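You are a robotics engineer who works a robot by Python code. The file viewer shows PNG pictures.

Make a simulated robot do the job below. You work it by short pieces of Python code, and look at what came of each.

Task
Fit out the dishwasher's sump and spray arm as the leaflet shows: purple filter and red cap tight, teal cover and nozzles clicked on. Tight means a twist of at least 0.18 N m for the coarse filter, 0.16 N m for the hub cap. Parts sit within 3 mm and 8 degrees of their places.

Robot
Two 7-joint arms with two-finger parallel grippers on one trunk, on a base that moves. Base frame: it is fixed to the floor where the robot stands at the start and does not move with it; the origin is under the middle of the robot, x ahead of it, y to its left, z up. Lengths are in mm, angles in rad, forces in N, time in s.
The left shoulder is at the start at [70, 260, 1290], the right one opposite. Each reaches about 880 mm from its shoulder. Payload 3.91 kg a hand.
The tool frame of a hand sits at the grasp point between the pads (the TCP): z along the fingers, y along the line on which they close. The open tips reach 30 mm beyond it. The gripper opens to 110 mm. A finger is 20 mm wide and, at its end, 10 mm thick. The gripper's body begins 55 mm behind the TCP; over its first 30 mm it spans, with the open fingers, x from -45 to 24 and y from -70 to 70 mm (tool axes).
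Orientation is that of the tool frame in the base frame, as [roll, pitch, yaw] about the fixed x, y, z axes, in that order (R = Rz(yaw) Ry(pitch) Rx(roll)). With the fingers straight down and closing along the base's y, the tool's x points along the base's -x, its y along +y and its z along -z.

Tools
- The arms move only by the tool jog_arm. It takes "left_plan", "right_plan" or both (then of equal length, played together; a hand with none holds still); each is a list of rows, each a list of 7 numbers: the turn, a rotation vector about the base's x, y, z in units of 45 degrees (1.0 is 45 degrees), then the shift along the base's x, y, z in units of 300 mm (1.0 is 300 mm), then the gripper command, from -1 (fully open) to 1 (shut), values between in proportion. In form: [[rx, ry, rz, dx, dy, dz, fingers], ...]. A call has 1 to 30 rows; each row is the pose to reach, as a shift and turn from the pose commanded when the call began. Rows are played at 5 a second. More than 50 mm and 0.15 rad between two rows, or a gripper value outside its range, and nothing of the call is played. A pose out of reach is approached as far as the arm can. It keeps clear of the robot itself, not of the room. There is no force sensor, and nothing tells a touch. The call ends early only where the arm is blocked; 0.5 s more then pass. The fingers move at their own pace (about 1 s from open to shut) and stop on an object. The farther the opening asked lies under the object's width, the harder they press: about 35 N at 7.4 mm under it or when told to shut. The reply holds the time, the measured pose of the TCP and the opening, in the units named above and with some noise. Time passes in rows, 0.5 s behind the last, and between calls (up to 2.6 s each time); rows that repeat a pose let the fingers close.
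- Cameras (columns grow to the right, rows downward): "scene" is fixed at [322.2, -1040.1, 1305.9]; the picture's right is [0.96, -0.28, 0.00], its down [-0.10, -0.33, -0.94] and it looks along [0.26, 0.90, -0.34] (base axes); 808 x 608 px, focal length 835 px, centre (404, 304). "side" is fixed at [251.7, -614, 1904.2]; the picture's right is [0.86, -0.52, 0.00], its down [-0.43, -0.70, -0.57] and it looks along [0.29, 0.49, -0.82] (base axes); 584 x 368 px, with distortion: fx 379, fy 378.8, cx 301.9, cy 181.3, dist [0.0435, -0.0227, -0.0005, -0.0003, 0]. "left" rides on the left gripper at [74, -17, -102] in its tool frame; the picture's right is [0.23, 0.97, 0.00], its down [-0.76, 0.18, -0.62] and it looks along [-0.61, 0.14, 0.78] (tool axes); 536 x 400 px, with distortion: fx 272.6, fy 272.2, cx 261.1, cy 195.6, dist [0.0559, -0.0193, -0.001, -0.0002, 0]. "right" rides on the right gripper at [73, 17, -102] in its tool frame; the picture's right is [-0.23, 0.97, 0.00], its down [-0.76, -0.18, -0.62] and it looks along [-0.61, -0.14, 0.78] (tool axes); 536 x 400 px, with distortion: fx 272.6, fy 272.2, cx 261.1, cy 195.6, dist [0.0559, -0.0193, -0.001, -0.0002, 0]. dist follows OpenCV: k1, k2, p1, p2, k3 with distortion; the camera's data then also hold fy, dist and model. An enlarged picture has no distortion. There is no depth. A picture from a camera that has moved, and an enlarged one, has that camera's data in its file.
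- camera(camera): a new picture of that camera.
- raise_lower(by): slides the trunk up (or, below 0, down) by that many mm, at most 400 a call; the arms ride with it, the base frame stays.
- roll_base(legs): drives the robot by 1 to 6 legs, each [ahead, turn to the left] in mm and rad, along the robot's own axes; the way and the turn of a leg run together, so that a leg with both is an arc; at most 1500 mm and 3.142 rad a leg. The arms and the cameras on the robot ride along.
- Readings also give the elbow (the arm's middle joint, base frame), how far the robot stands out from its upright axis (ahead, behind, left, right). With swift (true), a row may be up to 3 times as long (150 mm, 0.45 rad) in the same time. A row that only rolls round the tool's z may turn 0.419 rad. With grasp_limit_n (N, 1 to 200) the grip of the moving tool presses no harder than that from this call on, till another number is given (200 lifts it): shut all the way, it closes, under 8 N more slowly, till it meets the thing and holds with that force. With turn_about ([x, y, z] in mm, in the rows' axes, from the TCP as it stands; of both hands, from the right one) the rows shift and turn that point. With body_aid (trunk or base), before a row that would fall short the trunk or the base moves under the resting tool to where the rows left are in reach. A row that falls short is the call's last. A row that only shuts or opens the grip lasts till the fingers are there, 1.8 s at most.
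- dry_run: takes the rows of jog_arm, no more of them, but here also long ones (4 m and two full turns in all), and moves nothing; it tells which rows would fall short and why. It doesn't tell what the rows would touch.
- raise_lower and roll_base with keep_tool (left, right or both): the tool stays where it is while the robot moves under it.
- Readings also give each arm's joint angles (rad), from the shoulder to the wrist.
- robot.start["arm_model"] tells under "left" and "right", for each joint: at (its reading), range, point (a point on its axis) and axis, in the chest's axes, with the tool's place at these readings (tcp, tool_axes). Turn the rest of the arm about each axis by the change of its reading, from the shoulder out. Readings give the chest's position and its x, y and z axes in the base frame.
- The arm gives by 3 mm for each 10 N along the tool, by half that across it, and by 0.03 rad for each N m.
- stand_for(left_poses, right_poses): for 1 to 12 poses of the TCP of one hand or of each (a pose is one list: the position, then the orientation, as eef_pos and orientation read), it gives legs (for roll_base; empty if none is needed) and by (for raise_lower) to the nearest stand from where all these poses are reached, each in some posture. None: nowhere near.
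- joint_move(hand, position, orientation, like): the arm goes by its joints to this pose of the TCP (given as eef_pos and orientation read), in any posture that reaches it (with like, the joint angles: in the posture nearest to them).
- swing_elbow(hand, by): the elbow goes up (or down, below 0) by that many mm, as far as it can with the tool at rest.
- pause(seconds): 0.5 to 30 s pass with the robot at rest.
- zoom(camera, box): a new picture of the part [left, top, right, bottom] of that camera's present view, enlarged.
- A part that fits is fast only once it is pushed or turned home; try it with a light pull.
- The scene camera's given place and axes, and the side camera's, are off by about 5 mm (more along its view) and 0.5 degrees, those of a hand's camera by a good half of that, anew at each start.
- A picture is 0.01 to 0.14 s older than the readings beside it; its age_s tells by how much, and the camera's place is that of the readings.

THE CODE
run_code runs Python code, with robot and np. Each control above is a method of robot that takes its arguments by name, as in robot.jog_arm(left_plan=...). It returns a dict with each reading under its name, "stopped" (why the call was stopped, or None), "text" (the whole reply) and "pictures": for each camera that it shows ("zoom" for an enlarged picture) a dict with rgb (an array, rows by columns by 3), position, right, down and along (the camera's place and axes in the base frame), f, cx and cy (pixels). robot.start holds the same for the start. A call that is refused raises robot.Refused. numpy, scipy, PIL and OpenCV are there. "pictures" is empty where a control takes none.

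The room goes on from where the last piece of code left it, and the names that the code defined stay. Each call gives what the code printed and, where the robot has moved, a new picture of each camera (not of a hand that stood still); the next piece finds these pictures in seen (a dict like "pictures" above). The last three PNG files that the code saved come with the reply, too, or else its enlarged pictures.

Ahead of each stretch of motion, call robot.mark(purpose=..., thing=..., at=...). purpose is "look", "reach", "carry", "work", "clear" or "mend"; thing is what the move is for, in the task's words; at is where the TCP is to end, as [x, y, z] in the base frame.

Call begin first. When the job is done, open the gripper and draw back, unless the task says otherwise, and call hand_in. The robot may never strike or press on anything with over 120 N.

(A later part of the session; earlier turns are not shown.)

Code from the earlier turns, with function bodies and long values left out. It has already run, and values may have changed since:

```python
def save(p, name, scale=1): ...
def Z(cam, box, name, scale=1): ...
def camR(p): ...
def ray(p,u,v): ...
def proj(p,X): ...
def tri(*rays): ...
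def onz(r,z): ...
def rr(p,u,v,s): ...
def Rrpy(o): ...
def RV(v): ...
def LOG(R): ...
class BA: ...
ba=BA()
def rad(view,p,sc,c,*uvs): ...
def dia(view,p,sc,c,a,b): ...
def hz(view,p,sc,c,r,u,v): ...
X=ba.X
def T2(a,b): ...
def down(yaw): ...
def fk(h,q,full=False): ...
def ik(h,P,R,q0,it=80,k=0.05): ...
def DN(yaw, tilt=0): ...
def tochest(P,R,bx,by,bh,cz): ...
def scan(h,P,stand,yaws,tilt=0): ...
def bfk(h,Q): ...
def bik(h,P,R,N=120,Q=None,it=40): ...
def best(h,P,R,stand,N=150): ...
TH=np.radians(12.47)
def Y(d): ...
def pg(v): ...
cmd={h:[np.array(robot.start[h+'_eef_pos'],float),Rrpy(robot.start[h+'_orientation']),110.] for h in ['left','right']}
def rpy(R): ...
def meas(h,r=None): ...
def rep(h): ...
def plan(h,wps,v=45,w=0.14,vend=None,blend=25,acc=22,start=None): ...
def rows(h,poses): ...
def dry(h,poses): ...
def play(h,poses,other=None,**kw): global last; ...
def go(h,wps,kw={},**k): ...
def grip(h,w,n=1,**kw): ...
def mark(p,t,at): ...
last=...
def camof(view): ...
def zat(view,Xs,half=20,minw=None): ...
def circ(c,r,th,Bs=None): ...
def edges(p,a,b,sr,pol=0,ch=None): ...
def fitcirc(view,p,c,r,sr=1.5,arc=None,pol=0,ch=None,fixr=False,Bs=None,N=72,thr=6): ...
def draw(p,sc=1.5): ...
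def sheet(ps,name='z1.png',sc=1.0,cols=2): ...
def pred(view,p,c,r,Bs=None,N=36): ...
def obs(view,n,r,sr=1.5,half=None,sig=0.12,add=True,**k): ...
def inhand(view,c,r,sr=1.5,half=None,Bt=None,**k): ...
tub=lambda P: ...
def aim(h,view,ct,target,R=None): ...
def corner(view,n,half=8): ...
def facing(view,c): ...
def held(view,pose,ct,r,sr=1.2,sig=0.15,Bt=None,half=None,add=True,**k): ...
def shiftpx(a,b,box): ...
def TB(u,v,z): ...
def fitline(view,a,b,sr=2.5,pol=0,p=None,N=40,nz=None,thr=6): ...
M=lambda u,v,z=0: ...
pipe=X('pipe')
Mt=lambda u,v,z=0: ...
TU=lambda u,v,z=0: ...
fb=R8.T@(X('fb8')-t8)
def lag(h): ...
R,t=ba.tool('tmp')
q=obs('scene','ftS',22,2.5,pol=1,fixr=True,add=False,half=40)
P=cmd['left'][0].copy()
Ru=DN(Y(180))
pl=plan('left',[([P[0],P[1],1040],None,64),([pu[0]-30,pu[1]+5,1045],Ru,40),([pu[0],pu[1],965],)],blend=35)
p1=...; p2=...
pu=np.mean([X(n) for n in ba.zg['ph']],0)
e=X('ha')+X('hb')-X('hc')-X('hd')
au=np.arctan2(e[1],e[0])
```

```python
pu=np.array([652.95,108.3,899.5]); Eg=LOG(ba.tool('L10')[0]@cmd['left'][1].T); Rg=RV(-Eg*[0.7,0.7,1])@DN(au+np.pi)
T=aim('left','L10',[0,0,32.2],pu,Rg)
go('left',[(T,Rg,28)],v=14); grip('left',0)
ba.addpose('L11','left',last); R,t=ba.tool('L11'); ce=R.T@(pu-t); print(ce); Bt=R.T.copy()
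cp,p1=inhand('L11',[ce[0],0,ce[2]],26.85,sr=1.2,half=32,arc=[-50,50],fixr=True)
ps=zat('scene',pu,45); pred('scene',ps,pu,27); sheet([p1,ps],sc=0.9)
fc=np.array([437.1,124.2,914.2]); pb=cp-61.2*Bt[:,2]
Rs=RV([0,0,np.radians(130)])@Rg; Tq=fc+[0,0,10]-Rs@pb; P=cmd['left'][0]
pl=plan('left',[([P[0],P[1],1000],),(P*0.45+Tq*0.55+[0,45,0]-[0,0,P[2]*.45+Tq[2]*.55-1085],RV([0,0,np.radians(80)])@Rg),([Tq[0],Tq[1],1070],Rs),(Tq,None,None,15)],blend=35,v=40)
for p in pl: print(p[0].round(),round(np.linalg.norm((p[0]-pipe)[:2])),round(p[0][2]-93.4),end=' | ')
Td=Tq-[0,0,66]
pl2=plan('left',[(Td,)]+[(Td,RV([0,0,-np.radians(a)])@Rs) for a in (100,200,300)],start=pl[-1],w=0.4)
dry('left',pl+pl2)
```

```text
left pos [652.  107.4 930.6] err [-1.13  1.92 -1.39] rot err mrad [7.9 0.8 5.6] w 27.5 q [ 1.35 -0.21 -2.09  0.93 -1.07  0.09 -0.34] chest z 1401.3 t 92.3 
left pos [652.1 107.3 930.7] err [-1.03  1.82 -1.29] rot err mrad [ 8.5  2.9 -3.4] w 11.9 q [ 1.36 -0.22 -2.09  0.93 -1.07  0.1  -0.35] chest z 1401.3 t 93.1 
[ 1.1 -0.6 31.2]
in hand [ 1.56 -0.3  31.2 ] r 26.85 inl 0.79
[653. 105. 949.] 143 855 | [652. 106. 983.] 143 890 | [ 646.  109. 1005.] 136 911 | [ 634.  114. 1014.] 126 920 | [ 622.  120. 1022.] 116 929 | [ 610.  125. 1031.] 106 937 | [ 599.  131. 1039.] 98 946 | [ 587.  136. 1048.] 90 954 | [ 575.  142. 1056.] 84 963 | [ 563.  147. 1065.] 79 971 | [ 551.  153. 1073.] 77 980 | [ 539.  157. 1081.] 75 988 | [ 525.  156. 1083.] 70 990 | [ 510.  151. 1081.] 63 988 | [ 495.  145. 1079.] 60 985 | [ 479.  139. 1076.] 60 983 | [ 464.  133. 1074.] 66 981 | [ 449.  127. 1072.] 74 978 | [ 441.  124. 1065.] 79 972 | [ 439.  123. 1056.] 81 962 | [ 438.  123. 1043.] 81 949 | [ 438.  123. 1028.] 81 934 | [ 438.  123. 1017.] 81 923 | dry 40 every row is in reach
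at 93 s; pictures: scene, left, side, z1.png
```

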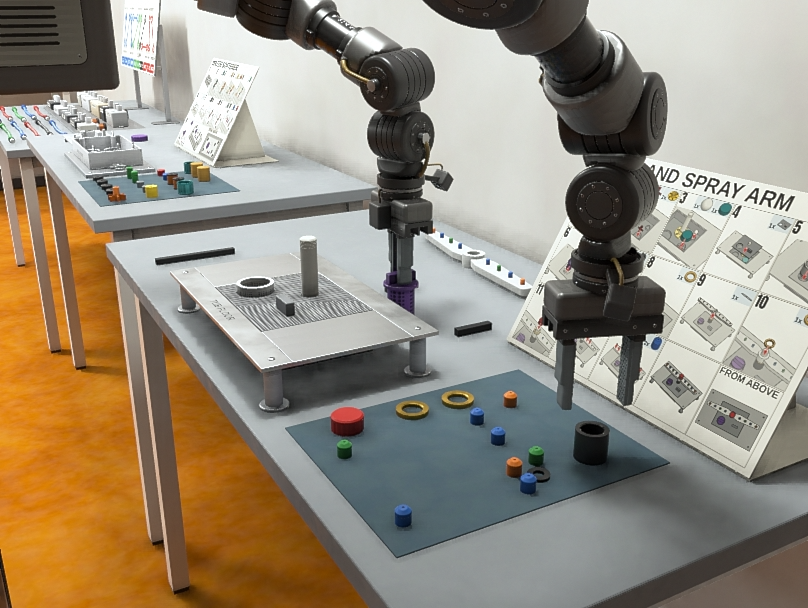

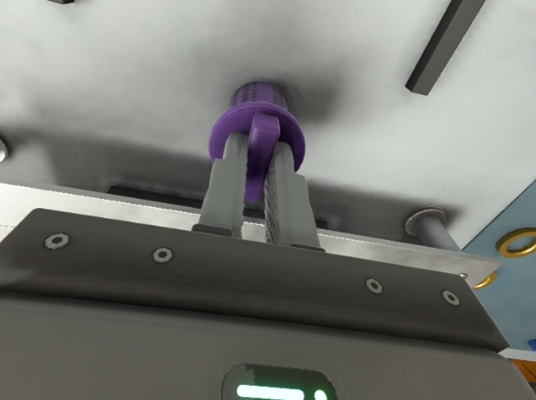

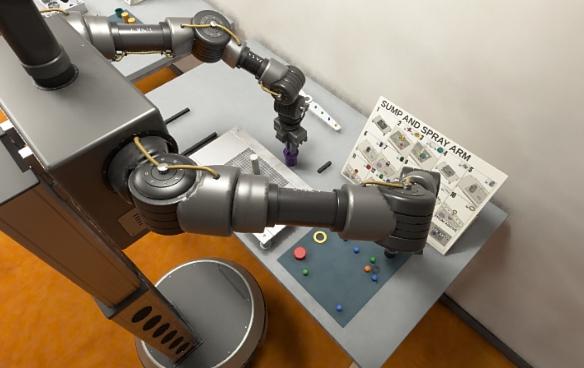

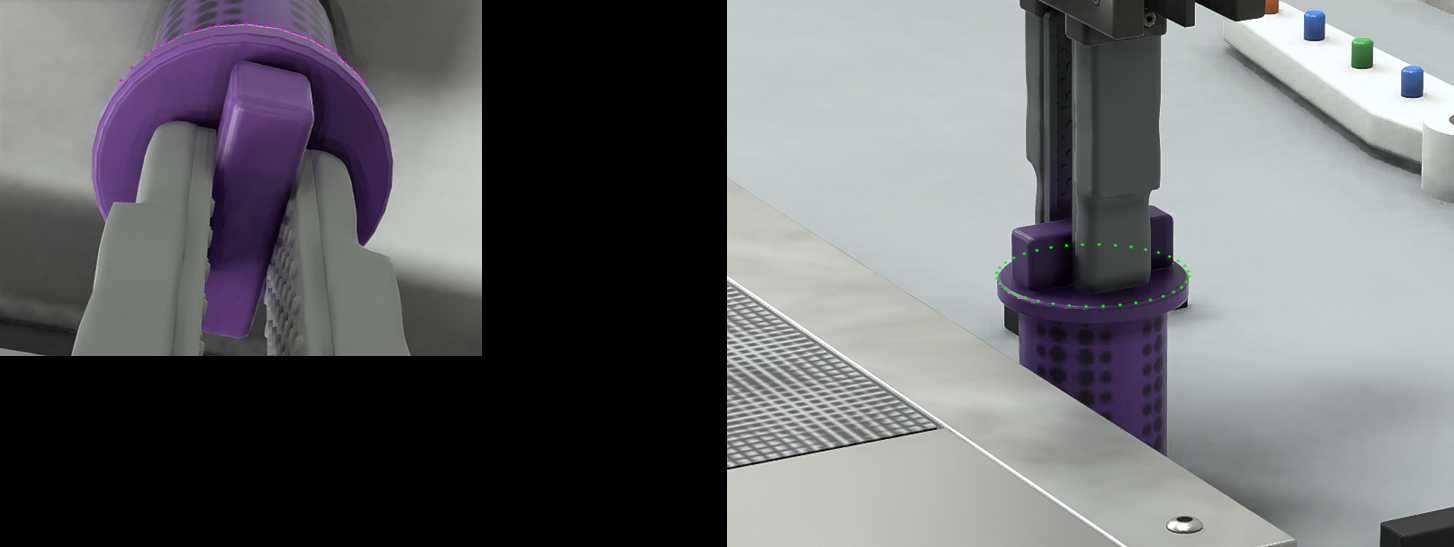

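```python
cp=np.array([0.2,-0.1,31.5]); pb=cp-61.2*Bt[:,2]; Tq=fc+[0,0,10]-Rs@pb
mid=P*0.45+Tq*0.55+[-5,48,0]; mid[2]=1050
pl=plan('left',[([P[0],P[1],1015],),(mid,RV([0,0,np.radians(75)])@Rg),([Tq[0],Tq[1],1048],Rs),(Tq,None,None,15)],blend=30,v=40)
print(min(np.linalg.norm((p[0]-pipe)[:2]) for p in pl))
if dry('left',pl):
    mark('carry','purple coarse filter',Tq-[0,0,62]); play('left',pl)
    ba.addpose('L12','left',last); R,t=ba.tool('L12')
    ba.val['x:fm']=fc.copy(); ba.val['x:pb12']=R@pb+t; ba.val['x:pl12']=R@(cp-4.5*Bt[:,2])+t
    q1=obs('L12','fm',27,1.8,arc=[-95,95],pol=-1,fixr=True,half=34); q2=obs('scene','fm',27,1.5,arc=[-110,110],pol=-1,fixr=True,half=60)
    q3=obs('L12','pl12',27,1.8,arc=[-70,70],fixr=True,half=32,pol=1,ch=[0,1,0]); q4=obs('scene','pb12',21,1.8,arc=[-88,88],fixr=True,pol=1,ch=[0,1,0])
    pred('L12',q1,X('pb12'),21); pred('scene',q4,X('pl12'),27)
    sheet([q1,q3],sc=1.2); sheet([q2,q4],'z2.png',0.9)
```

```text
62.99395733771211
dry 22 every row is in reach
left pos [ 436.   125.5 1015.7] err [-0.97  1.86 -1.2 ] rot err mrad [-2.7  4.5 -2.3] w 11.9 q [ 1.51 -0.01 -1.99  2.11 -1.24 -0.26  2.78] chest z 1397.9 t 98.0 
L12 fm d [ 0.14 -0.53  0.  ] r 27 inl 0.79
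scene fm d [0.12 0.39 0.  ] r 27 inl 0.89
L12 pl12 d [ 0.68 -0.31  0.  ] r 27 inl 0.78
scene pb12 d [-1.56  1.45  0.  ] r 21 inl 0.47
at 98 s; pictures: scene, left, side, z1.png, z2.png
```

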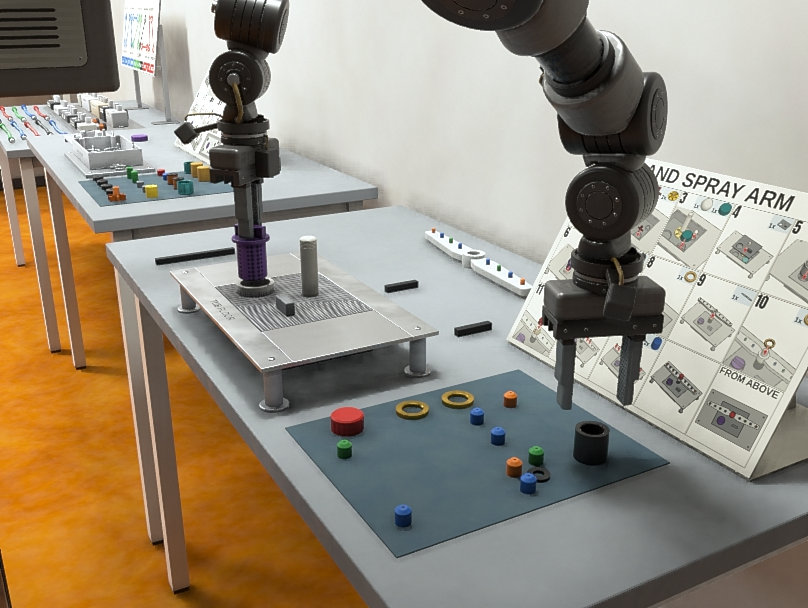

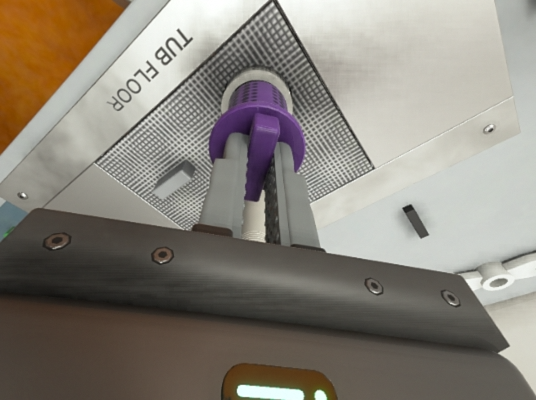

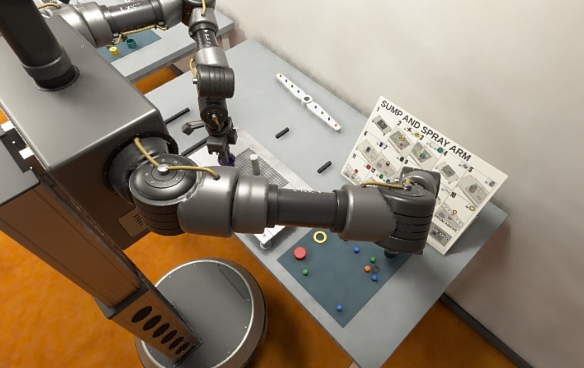

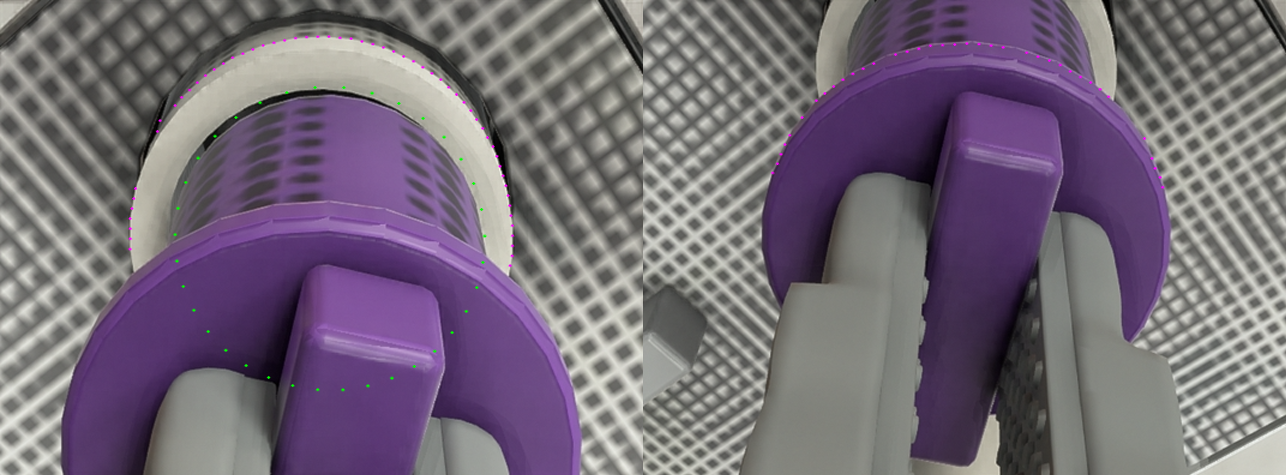

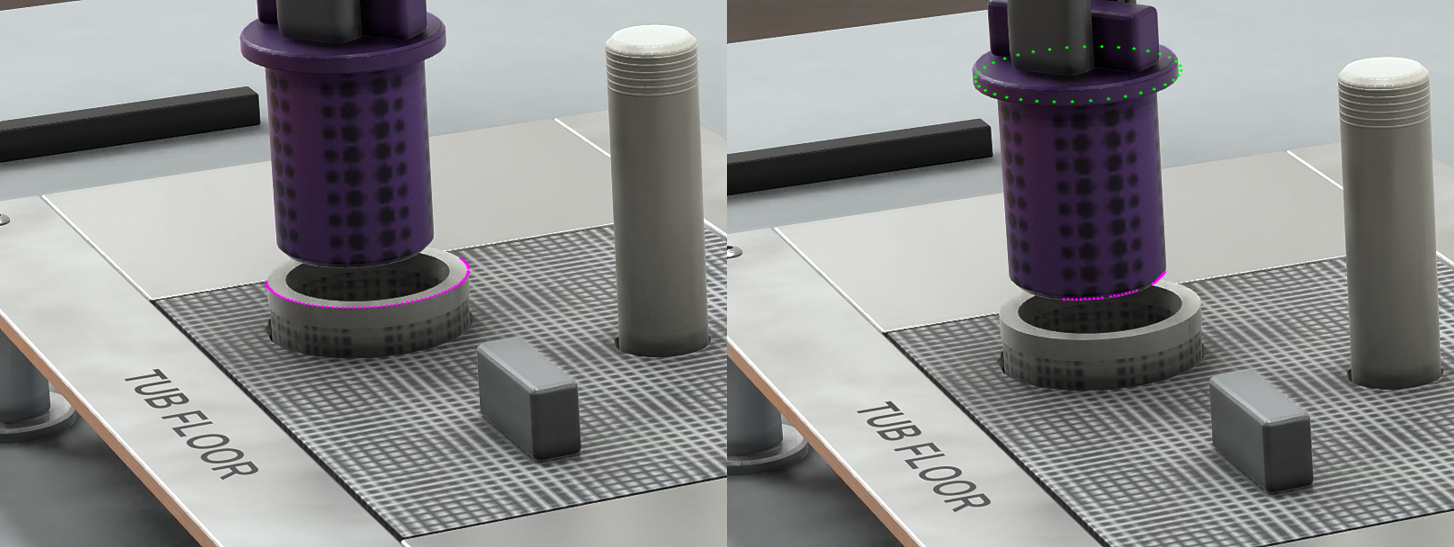

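```python
ba.obs=[o for o in ba.obs if not((o[0]=='L12' and o[1] in('fm',)) or o[1]=='pb12')]
ba.val['x:pb12']=R@(pb+1.5*Bt[:,2])+t
q1=obs('L12','fm',22,1.2,arc=[-60,60],pol=1,fixr=True,half=30,add=False); print(fitcirc('L12',q1,X('fm'),27,1.2,arc=[60,100,260,300],pol=-1,fixr=True))
q3=obs('L12','pb12',21,1.8,arc=[-80,80],fixr=True,half=28,pol=-1,ch=[0.3,-1,0.7],add=False)
q4=obs('scene','pl12',27,1.8,arc=[-90,-50,50,90],fixr=True,pol=1,ch=[0,1,0],add=False)
print('body',rad('scene',q2,0.9,X('fm'),(275,230),(432,225),(268,110),(428,105)))
sheet([q1,q3],sc=1.3)
```

```text
L12 fm d [1.   0.63 0.  ] r 22 inl 0.4
{'c': array([438.06, 123.31, 914.2 ]), 'r': 27, 'inl': 0.88, 'uv': array([267.89, 207.5 ])}
L12 pb12 d [ 0.5  -0.67  0.  ] r 21 inl 0.64
scene pl12 d [-0.78 -3.72  0.  ] r 27 inl 0.85
body [-23.67  18.02 -23.19  18.9 ]
at 98 s; pictures: z1.png
```

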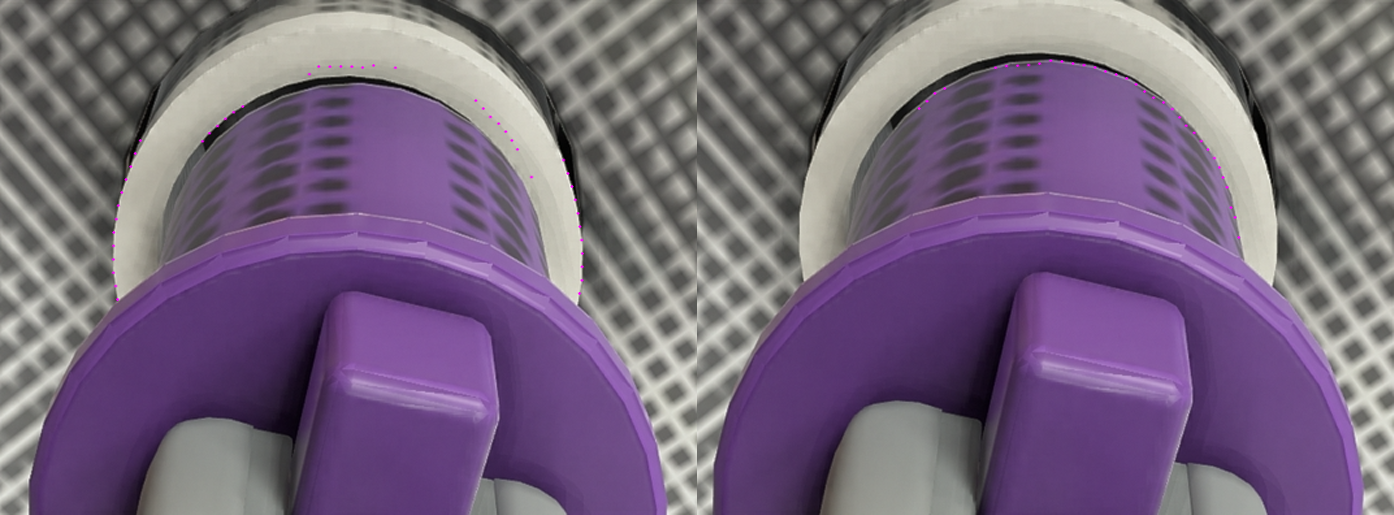

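```python
def silh(view,c,r,z0,z1,sr=1.5,p=None):
    """sideways offset (to the picture's right) of an upright cylinder at heights z0 and z1"""
    R,t=ba.cam(view); c=np.array(c,float); w=(t-c)*[1,1,0]; dist=np.linalg.norm(w); w/=dist; s=np.cross([0,0,1],w)
    a=c*[1,1,0]+[0,0,z0]; b=c*[1,1,0]+[0,0,z1]; p=p or zat(view,[a,b],r+6); out=[]
    import io,contextlib
    for sg in(-1,1):
        n=sg*s*np.sqrt(1-(r/dist)**2)+w*r/dist; nz=np.cross(sg*n,[0,0,1.])*-1
        with contextlib.redirect_stdout(io.StringIO()): o,_=fitline(view,a+r*n,b+r*n,sr,p=p,nz=nz)
        if o is None: return None,s,p
        out.append(o*np.sign(np.cross(nz,[0,0,1])@s))
    out=np.array(out); print(view,'side offset',out.mean(0),'r',round(r+(out[1]-out[0]).mean()/2,2),'dir',s); return out.mean(0),s,p
print('axis by readings',R@Bt[:,2]*1000)
o,s,q=silh('scene',X('pb12'),21,928,968,2.2)
f=fitcirc('L12',q1,X('fm')+[1.3,-1.2,0],22,1.0,arc=[-60,5],pol=1,fixr=True); print(f)
f2=fitcirc('L12',q1,X('fm')+[1.3,-1.2,0],27,1.0,arc=[65,105,255,295],pol=-1,fixr=True); print(f2)
print(X('pb12'),X('pl12'),X('fm'))
sheet([q],sc=0.7)
```

```text
axis by readings [ -0.11  -5.   999.99]
scene side offset [-1.   -0.73] r 20.92 dir [ 1.  -0.1  0. ]
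{'c': array([438.74, 123.23, 914.2 ]), 'r': 22, 'inl': 1.0, 'uv': array([269.34, 211.69])}
{'c': array([438.14, 123.27, 914.2 ]), 'r': 27, 'inl': 0.81, 'uv': array([267.88, 208.06])}
[435.71 125.8  924.5 ] [435.71 125.52 979.7 ] [437.1 124.2 914.2]
at 98 s; pictures: z1.png
```

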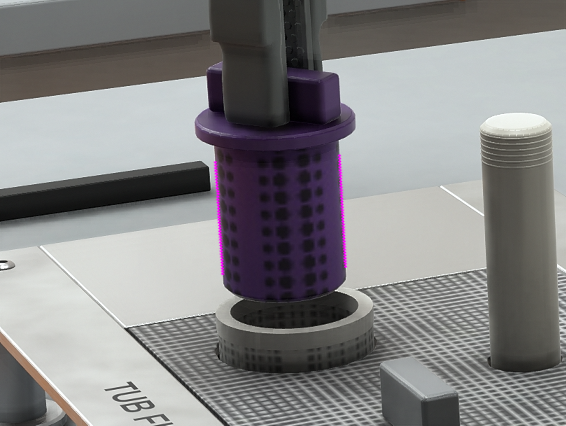

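```python
P,Rc,_=cmd['left']; Rn=RV([-0.004,-0.004,0])@Rc
T=P+[2.4,-1.9,0]+Rc@pb-Rn@pb
go('left',[(T-[0,0,5],Rn,None,5),(T-[0,0,16],None,None,5)],blend=1,vend=5)
if lag('left')<1.0:
    go('left',[(T-[0,0,50],None,None,12),(T-[0,0,61],None,None,4)],blend=1)
ba.addpose('tmp','left',last); R,t=ba.tool('tmp'); print('lid bottom',R@(cp-4.5*Bt[:,2])+t)
pS=zat('scene',X('fm')+[0,0,10],45); sheet([pS])
```

```text
left pos [437.9 124.5 999. ] err [-1.1   2.38 -1.9 ] rot err mrad [ 0.4  4.2 -1.3] w 11.9 q [ 1.48 -0.01 -2.01  2.08 -1.23 -0.3   2.75] chest z 1397.9 t 99.1 
left pos [436.7 124.6 954.3] err [-2.3   2.48 -1.6 ] rot err mrad [ 0.9  1.2 -2.3] w 11.9 q [ 1.38 -0.01 -2.08  1.97 -1.17 -0.37  2.65] chest z 1400.2 t 100.8 
lid bottom [436.67 124.61 918.3 ]
at 101 s; pictures: scene, left, side, z1.png
```

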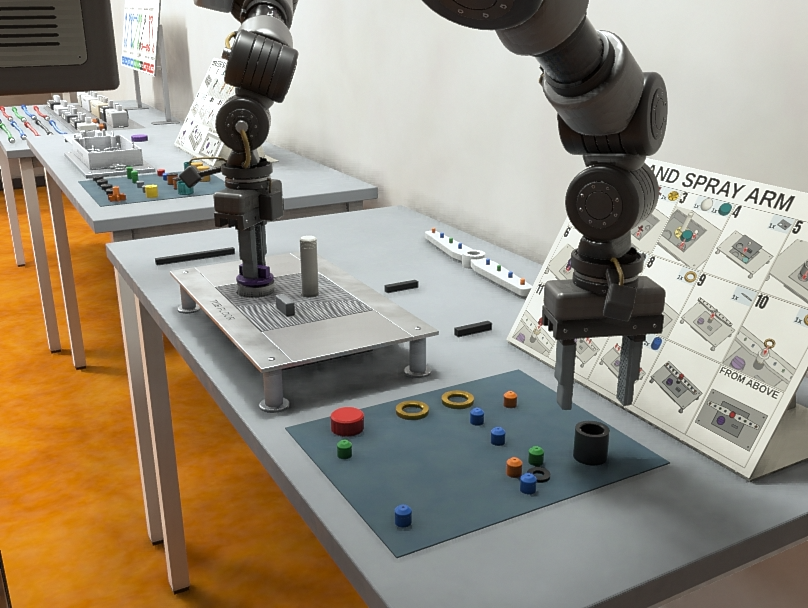

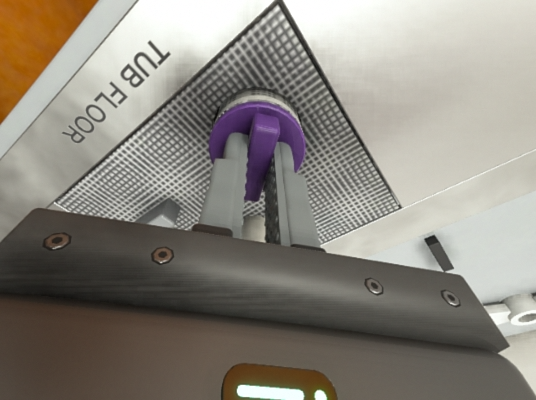

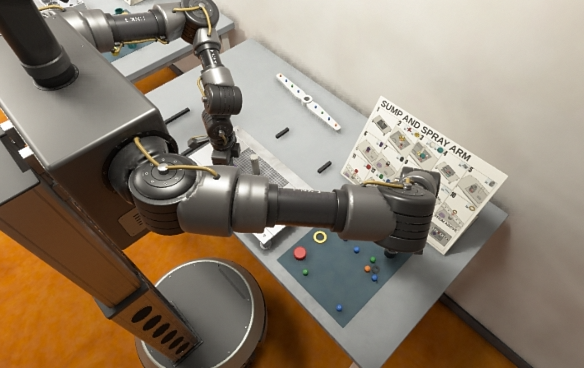

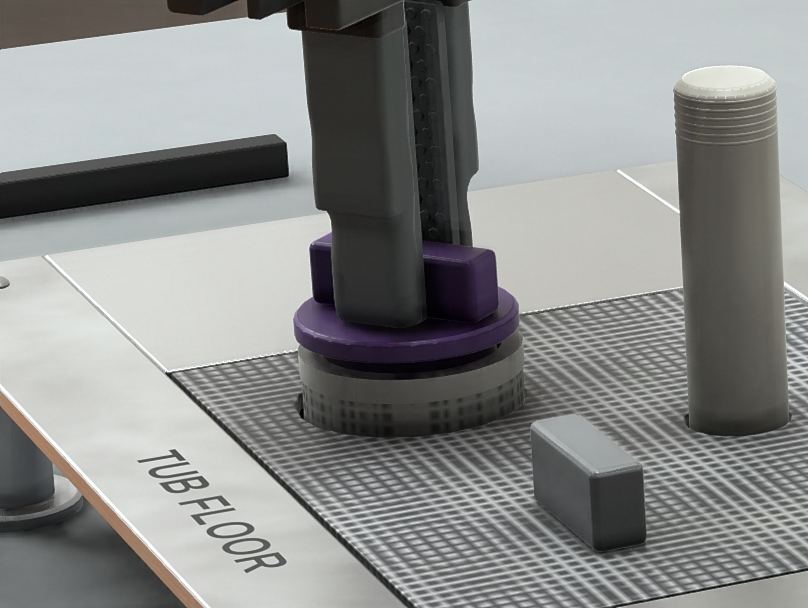

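```python
P=cmd['left'][0]; go('left',[(P+[0.7,0,-4],None,None,2)])
pS2=zat('scene',X('fm')+[0,0,10],45); print(shiftpx(pS,pS2,[430,245,500,325]),pS['f']/1230,'px/mm'); sheet([pS2],sc=0.8)
```

```text
left pos [437.4 123.  954. ] err [-2.3   0.88  2.1 ] rot err mrad [ 1.5  2.  -2.3] w 11.9 q [ 1.38 -0.01 -2.08  1.96 -1.17 -0.37  2.64] chest z 1399.3 t 101.6 
(array([1.04, 4.52]), np.float32(0.99274963)) 4.064227642276423 px/mm
at 102 s; pictures: scene, side, z1.png
```

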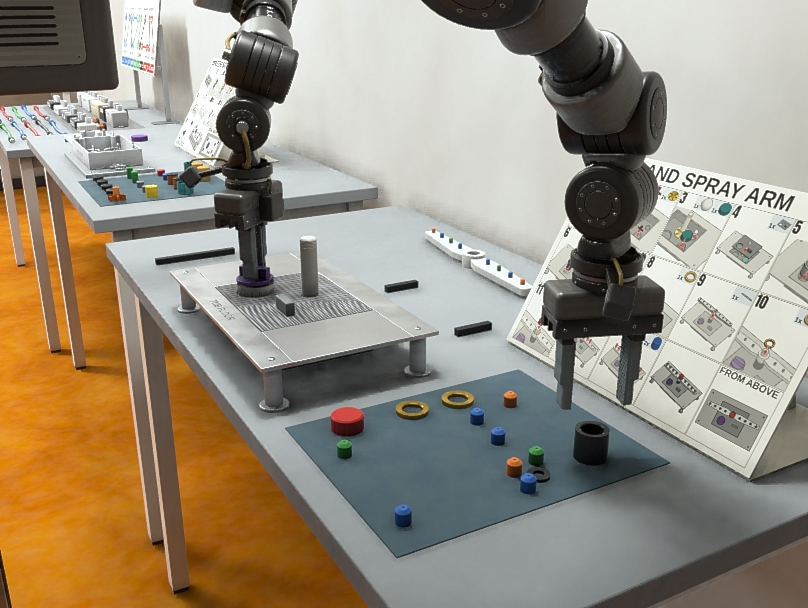

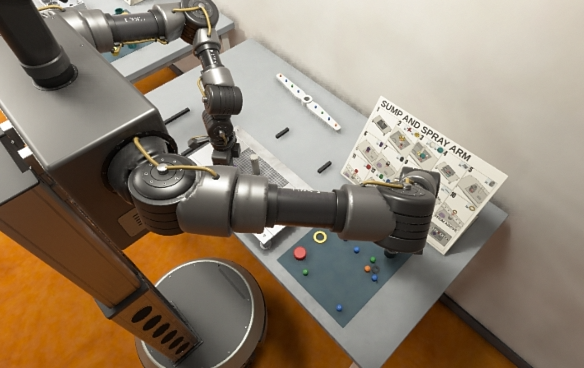

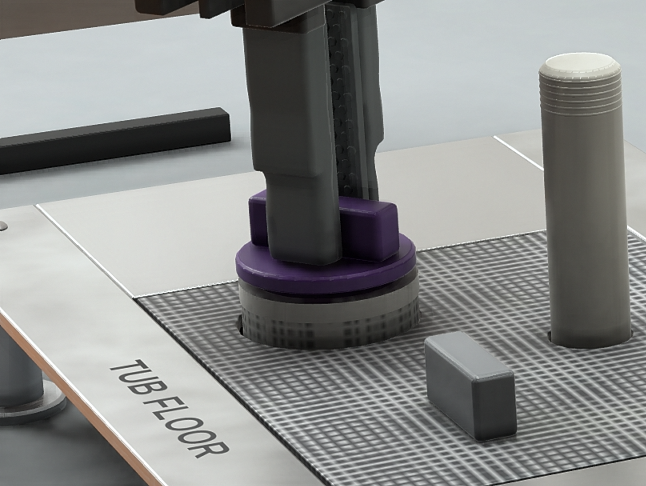

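```python
def screw(h,ct,deg,dz=0,step=0.145,dxy=(0,0),**kw):
    P,Rc,g=cmd[h]; c=P+Rc@ct; a=np.radians(deg); N=max(1,int(np.ceil(abs(a)/step))); out=[]
    for k in range(1,N+1):
        R=RV([0,0,-a*k/N])@Rc; out.append([c+np.array([dxy[0],dxy[1],dz])*k/N-R@ct,R,g])
    return play(h,out,**kw)
def lidz(c,r,arc=[-80,80],z0=None,**k):
    p=zat('scene',c,45); f=fitcirc('scene',p,c,r,arc=arc,fixr=True,**k); o,d=ba.ray('scene',p,*f['uv'],1); P=o+d*(c[1]-o[1])/d[1]; print('lid at',P,'inl',f['inl']); return p
mark('work','purple coarse filter',cmd['left'][0]-[0,0,1])
screw('left',cp,150,dz=-0.3,grasp_limit_n=16)
pS3=zat('scene',X('fm')+[0,0,10],45); print('lid',shiftpx(pS2,pS3,[330,335,480,368]),'fine',shiftpx(pS2,pS3,[340,398,480,428]))
crop=lambda p:{'rgb':p['rgb'][200:460,260:560]}
sheet([crop(pS2),crop(pS3)],sc=2)
```

```text
left pos [436.9 123.2 951.9] err [-2.77  1.17  0.3 ] rot err mrad [ 3.7 -4.1 -1.3] w 12.0 q [ 1.47 -0.08 -2.21  1.97 -1.02 -0.32  0.06] chest z 1395.9 t 105.8 
lid (array([-5.48,  8.68]), np.float32(0.605954)) fine (array([ 0.01, -0.01]), np.float32(0.98425126))
at 106 s; pictures: scene, left, side, z1.png
```

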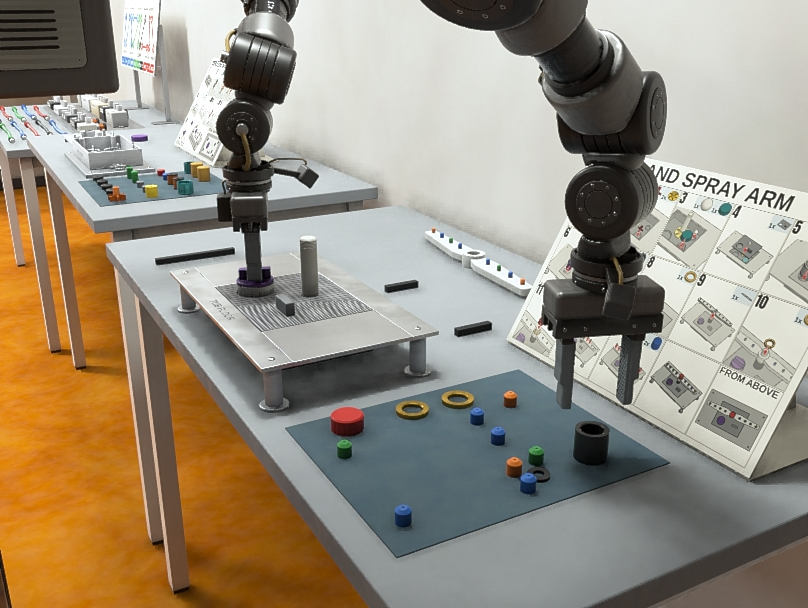

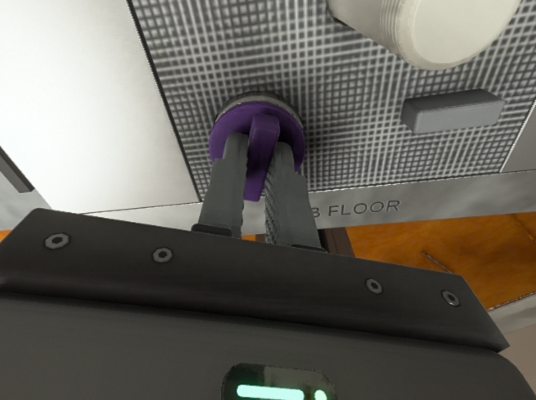

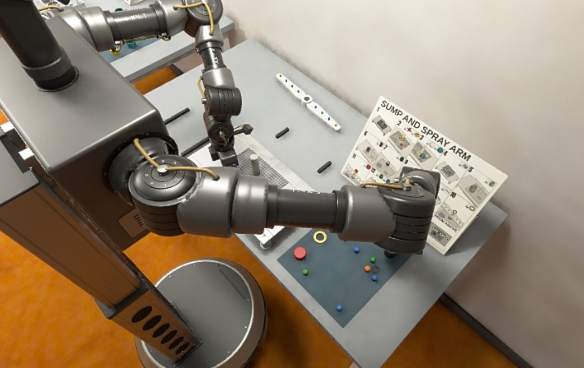

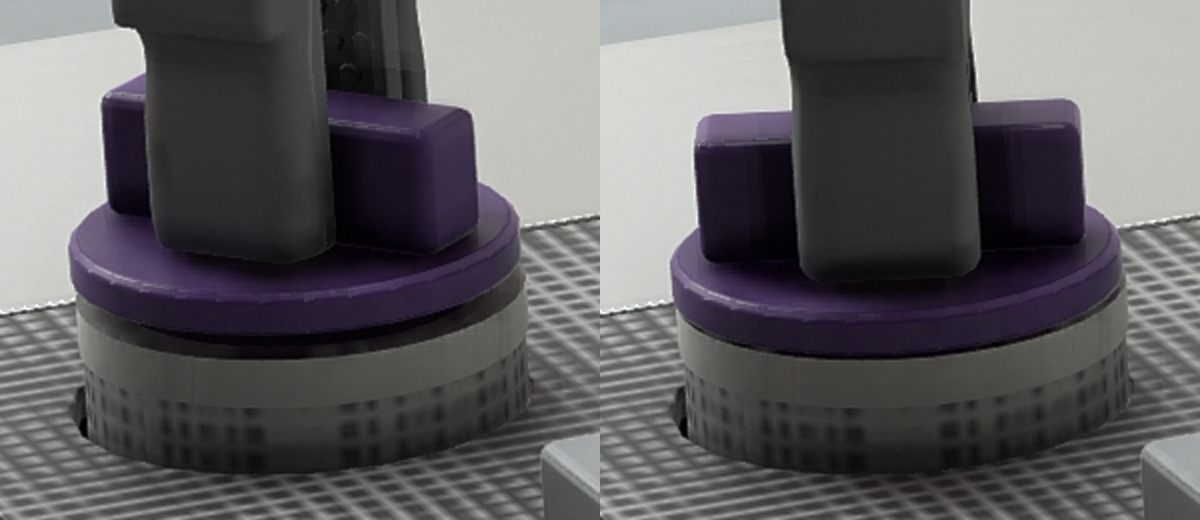

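```python
def rlag(h): return LOG(meas(h)[1]@cmd[h][1].T)[2]*1000
tot=150
for st in [24,8,8,8]:
    screw('left',cp,st,dz=-0.012*st,step=0.09,dxy=(0.1,0)); tot+=st
    print('total',tot,'lag mrad',round(rlag('left'),1))
    if rlag('left')>9 or last['left_gripper_width']>12.6: break
pS4=zat('scene',X('fm')+[0,0,10],45); print('fine',shiftpx(pS2,pS4,[340,398,480,428]))
sheet([crop(pS3),crop(pS4)],sc=2)
```

```text
left pos [436.9 123.3 951.5] err [-2.85  1.27  0.19] rot err mrad [ 3.9 -5.4  2.6] w 12.0 q [ 1.48 -0.08 -2.22  1.97 -1.   -0.32 -0.35] chest z 1396.2 t 107.2 
total 174 lag mrad 2.6
left pos [436.9 123.3 951.4] err [-2.94  1.27  0.19] rot err mrad [ 2.4 -5.3  2.2] w 12.0 q [ 1.49 -0.09 -2.23  1.97 -0.99 -0.32 -0.49] chest z 1396.1 t 108.0 
total 182 lag mrad 2.2
left pos [437.1 124.  950.9] err [-2.84  1.96 -0.22] rot err mrad [ 3.2 -2.8  9.8] w 12.4 q [ 1.47 -0.08 -2.22  1.97 -1.01 -0.32 -0.63] chest z 1399.1 t 109.0 
total 190 lag mrad 9.8
fine (array([-0.08,  0.07]), np.float32(0.9914988))
at 109 s; pictures: scene, left, side, z1.png
```

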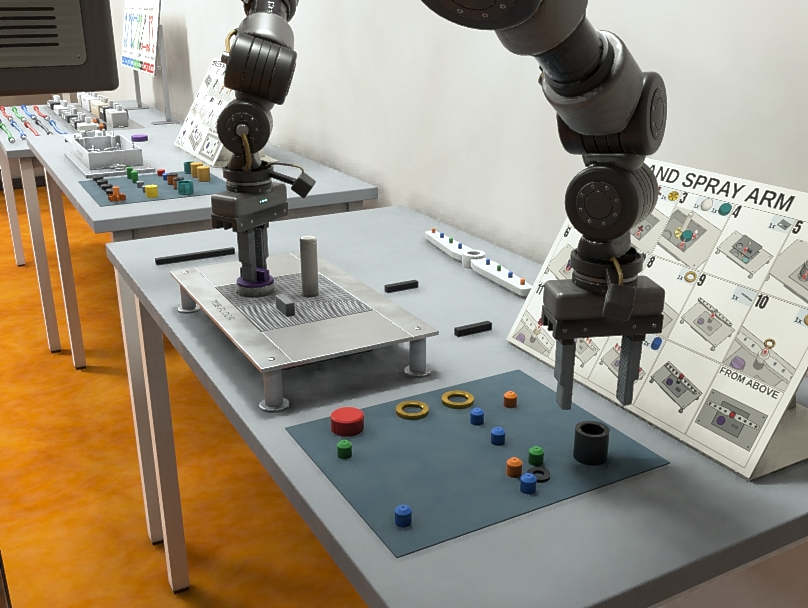

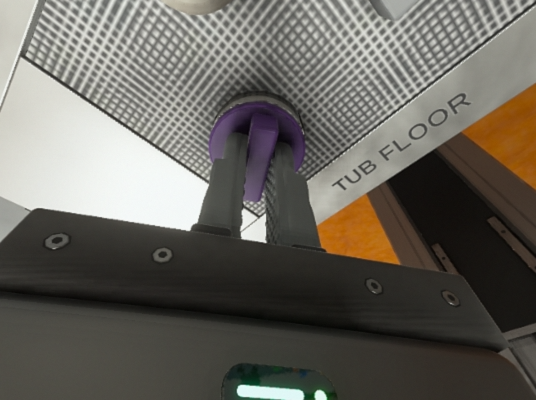

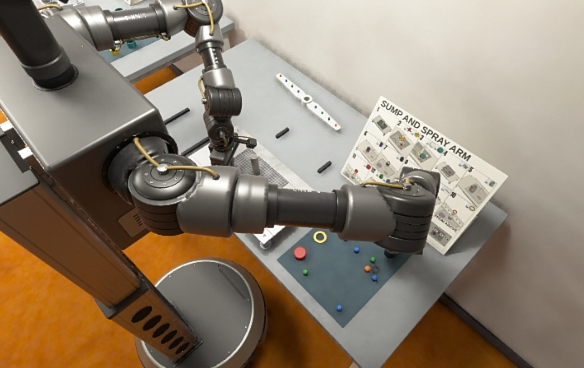

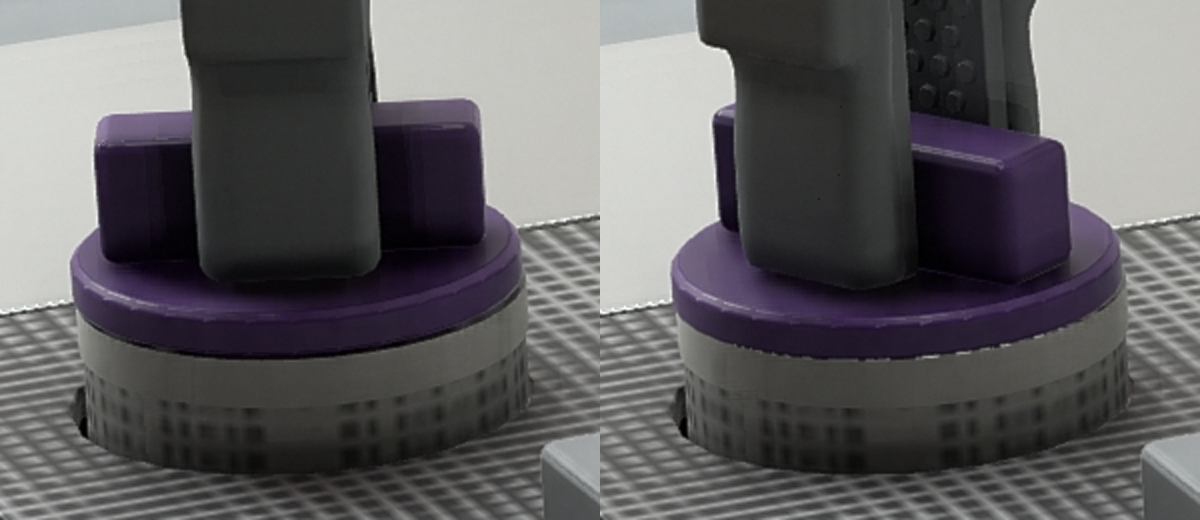

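```python
screw('left',cp,5,step=0.05); print(rlag('left'))
pS5=zat('scene',X('fm')+[0,0,10],45); print('fine',shiftpx(pS2,pS5,[340,398,480,428]),'handle',shiftpx(pS4,pS5,[445,262,505,345]))
sheet([crop(pS4),crop(pS5)],sc=2)
```

```text
left pos [437.4 123.7 950.8] err [-2.54  1.66 -0.32] rot err mrad [ 0.3 -1.3 11.1] w 14.1 q [ 1.47 -0.08 -2.22  1.96 -1.   -0.32 -0.71] chest z 1399.1 t 110.1 
11.105475478889552
fine (array([-0.27,  0.08]), np.float32(0.98953235)) handle (array([-0.08,  0.22]), np.float32(0.97241634))
at 110 s; pictures: scene, left, side, z1.png
```

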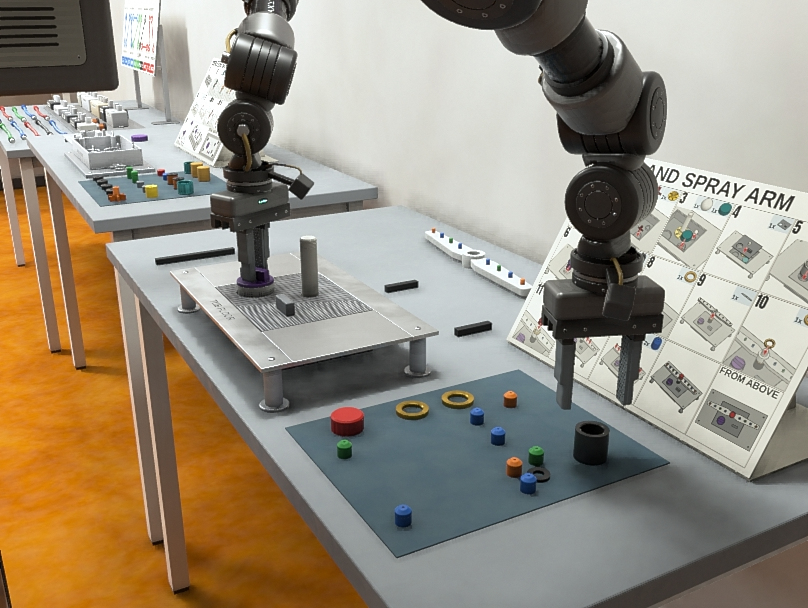

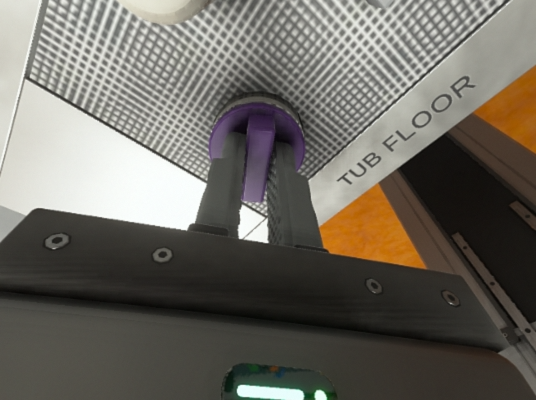

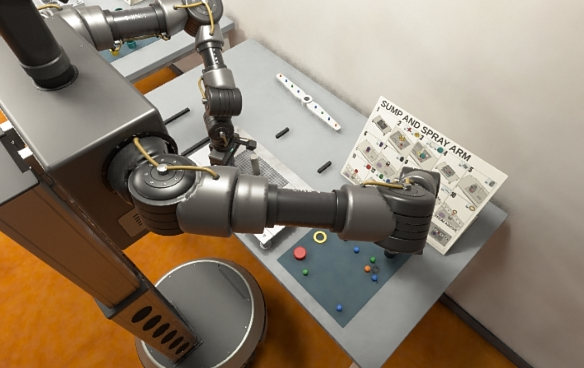

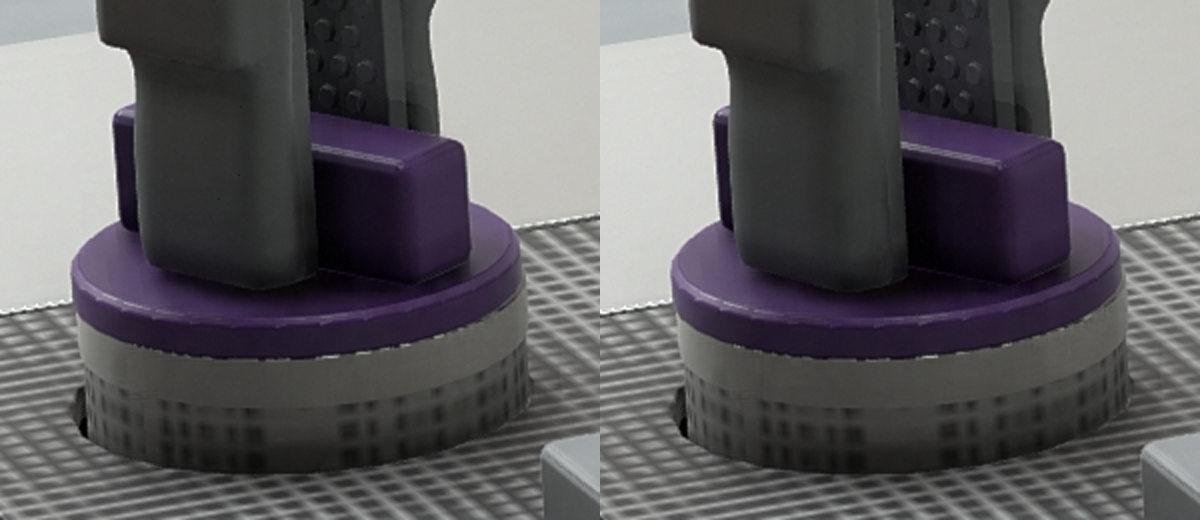

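```python
def reading(h,name):
    ba.addpose(name,h,last); return name
reading('right','R17')
q=obs('R17','sp',18,1.5,half=26,add=False); f=fitcirc('R17',q,X('sp')-[0,0,1.2],12.5,1.2,pol=1,arc=[100,260]); print(f)
q=obs('R17','sp',18,1.5,half=26); obs('R17','g2',1.4,1.5,pol=1); obs('R17','o2',1.4,1.5,pol=1); obs('R17','b2',1.4,1.5,pol=1); obs('R17','b1',1.4,1.5,pol=1); q2=obs('scene','sp',18,1.2,fixr=True)
ba.solve(); ba.show('sp','R17'); sp=X('sp')
T=aim('right','R17',[0,0,16],sp)
P=cmd['left'][0].copy(); mark('clear','purple coarse filter',TB(660,230,1060)); grip('left',26,grasp_limit_n=200)
plL=plan('left',[([P[0],P[1],1040],None,30),(TB(660,230,1060),DN(Y(84.1)),60)],blend=35)
plR=plan('right',[(T,None,50)],v=14)
if dry('left',plL):
    mark('reach','black spacer',T)
    play('right',plR,other=plL); grip('right',0)
    reading('right','R18'); R,t=ba.tool('R18'); ce=R.T@(sp-t); print(ce); Bt=R.T.copy()
    cs,p1=inhand('R18',[ce[0],0,ce[2]],18,sr=1.0,half=26,arc=[-60,60,120,240])
    sheet([q,p1],sc=1)
```

```text
R17 sp d [-0.27  0.9   0.  ] r 18.04 inl 0.96
{'c': array([ 732.21, -343.92,  873.71]), 'r': np.float64(12.62), 'inl': 1.0, 'uv': array([274.87, 202.58])}
R17 sp d [-0.27  0.9   0.  ] r 18.04 inl 0.97
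R17 g2 d [-0.78  0.92  0.  ] r 1.4 inl 1.0
R17 o2 d [-0.99  0.77  0.  ] r 1.4 inl 1.0
R17 b2 d [-0.88  1.15  0.  ] r 1.39 inl 1.0
R17 b1 d [-0.9   1.26  0.  ] r 1.38 inl 1.0
scene sp d [ 0.09 -0.1   0.  ] r 18 inl 0.97
code11:84: RuntimeWarning: invalid value encountered in sqrt
  s.sd=un(np.sqrt(np.diag(np.linalg.pinv(Jm.T@Jm))))
rms 0.46 worst [(('R0', 'teal'), np.float64(2.6)), (('pose', 'R14'), np.float64(2.4)), (('pose', 'L4'), np.float64(-2.2)), (('scene', 'ha'), np.float64(-1.9)), (('pose', 'L9'), np.float64(1.9)), (('side', 'mNR'), np.float64(1.8))]
x:sp [ 732.58 -344.75  874.89] +- [0.34 0.36 0.45]
p:R17 [ 0.49 -0.42 -0.69  0.02 -0.76  0.1 ] +- [0.3  0.31 0.4  1.72 1.85 1.31]
left pos [439.3 123.6 951.7] err [-0.64  1.56  0.58] rot err mrad [-0.6 -1.8  5.1] w 26.0 q [ 1.48 -0.09 -2.22  1.96 -1.   -0.32 -0.72] chest z 1399.1 t 110.9 
dry 11 every row is in reach
right pos [ 732.7 -344.6  890.8] err [-0.61  0.24  0.42] rot err mrad [2.6 4.3 0.2] w 50.7 q [ 1.32  0.78 -2.14  1.17 -0.81  0.11  0.82] chest z 1400.0 t 114.6 
left pos [ 594.3  368.4 1058.3] err [-0.47  1.31 -1.7 ] rot err mrad [0.7 2.7 3.1] w 59.7 q [ 1.76  0.47 -2.21  1.7  -1.    0.1  -2.04] chest z 1400.0 t 114.6 
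right pos [ 732.3 -344.7  890.5] err [-1.01  0.14  0.12] rot err mrad [2.6 4.3 0.2] w 34.0 q [ 1.32  0.78 -2.14  1.17 -0.81  0.11  0.82] chest z 1400.0 t 115.6 
[ 0.04 -0.35 15.61]
in hand [ 0.22 -0.1  15.61] r 17.97 inl 0.68
at 116 s; pictures: scene, right, left, side, z1.png
```

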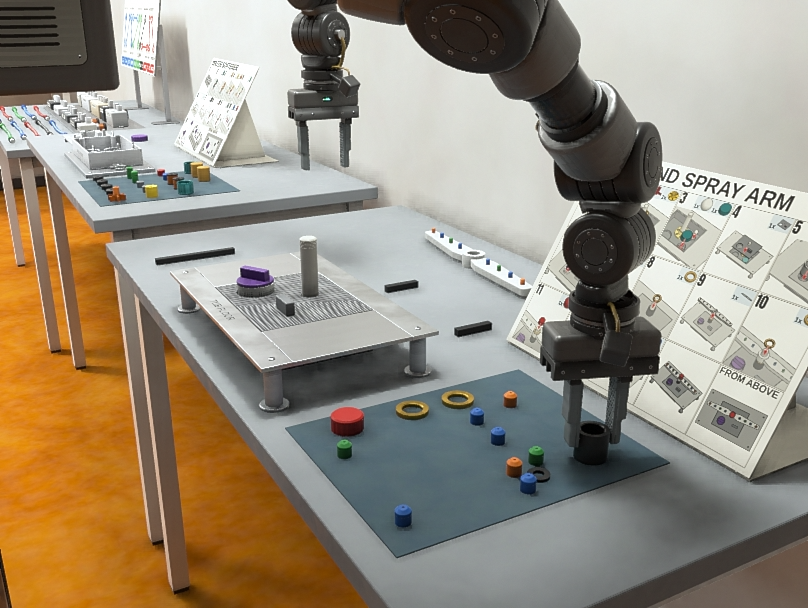

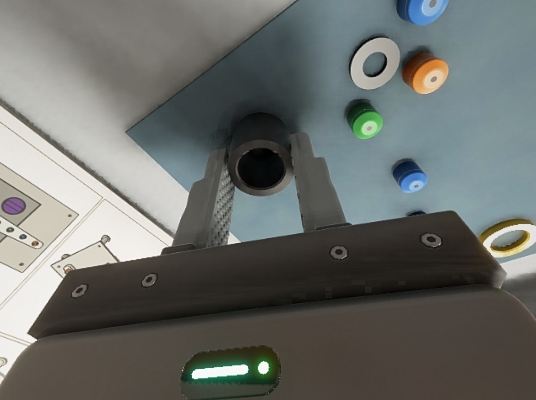

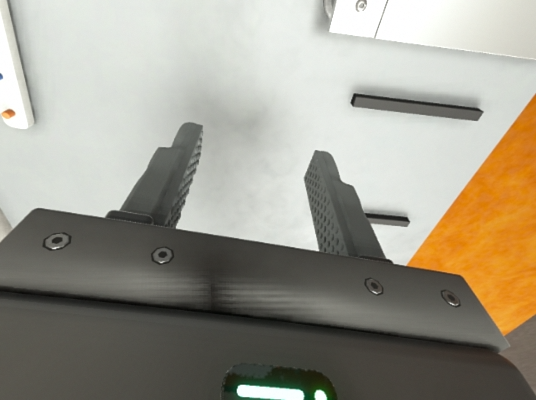

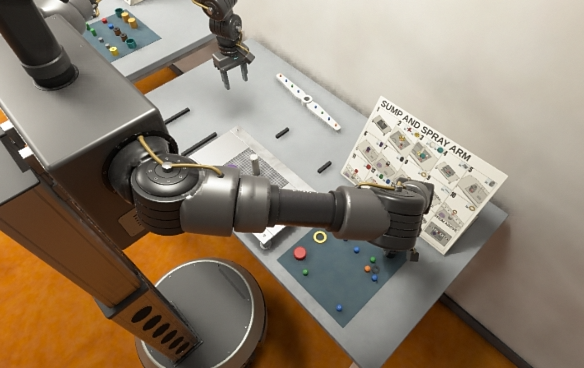

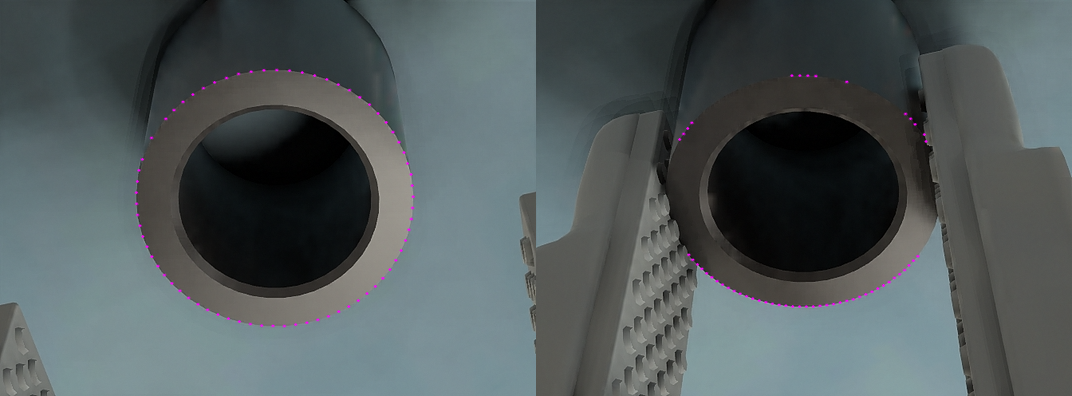

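```python
for k in ['x:pb12','x:pl12']: ba.val.pop(k,None)
ba.obs=[o for o in ba.obs if o[1] not in('pb12','pl12')]
pipe=X('pipe'); sb=cs-34.5*Bt[:,2]; Rq=RV([0,0,np.radians(20)])@cmd['right'][1]; Tq=pipe+[0,0,9]-Rq@sb; P=cmd['right'][0]
pl=plan('right',[([P[0],P[1],960],),(Tq+[15,-70,22],Rq),(Tq+[0,0,18],),(Tq,None,None,10)],blend=40)
if dry('right',pl+plan('right',[(Tq-[0,0,95],)],start=pl[-1])):
    mark('carry','black spacer',Tq-[0,0,93]); play('right',pl)
    reading('right','R19'); R,t=ba.tool('R19')
    ba.val['x:pbase']=pipe*[1,1,0]+[0,0,900.3]
    q1=obs('R19','pbase',13,1.8,arc=[-85,85],pol=1,fixr=True,half=20,add=False); del ba.val['x:pbase']
    q2=held('scene','R19',cs,18,arc=[-60,60,120,240],fixr=True,add=False)
    o,s,q3=silh('R19',pipe,12,905,955,2)
    print('offset by readings',R@sb+t-pipe)
    sheet([q1,q2],sc=0.9)
```

```text
dry 22 every row is in reach
right pos [ 510.9   89.5 1044.8] err [0.21 1.85 0.74] rot err mrad [-2.8 -1.2 -0.8] w 34.0 q [ 1.62 -0.04 -1.97  1.89 -1.18 -0.07  1.9 ] chest z 1396.8 t 119.4 
R19 pbase d [-0.72  0.09  0.  ] r 13 inl 0.79
held scene d [-0.94  1.13 -0.  ] r 18 inl 0.17
R19 side offset [-0.44 -0.45] r 11.95 dir [ 1.   -0.02  0.  ]
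offset by readings [0.27 1.71 9.74]
at 119 s; pictures: scene, right, side, z1.png
```

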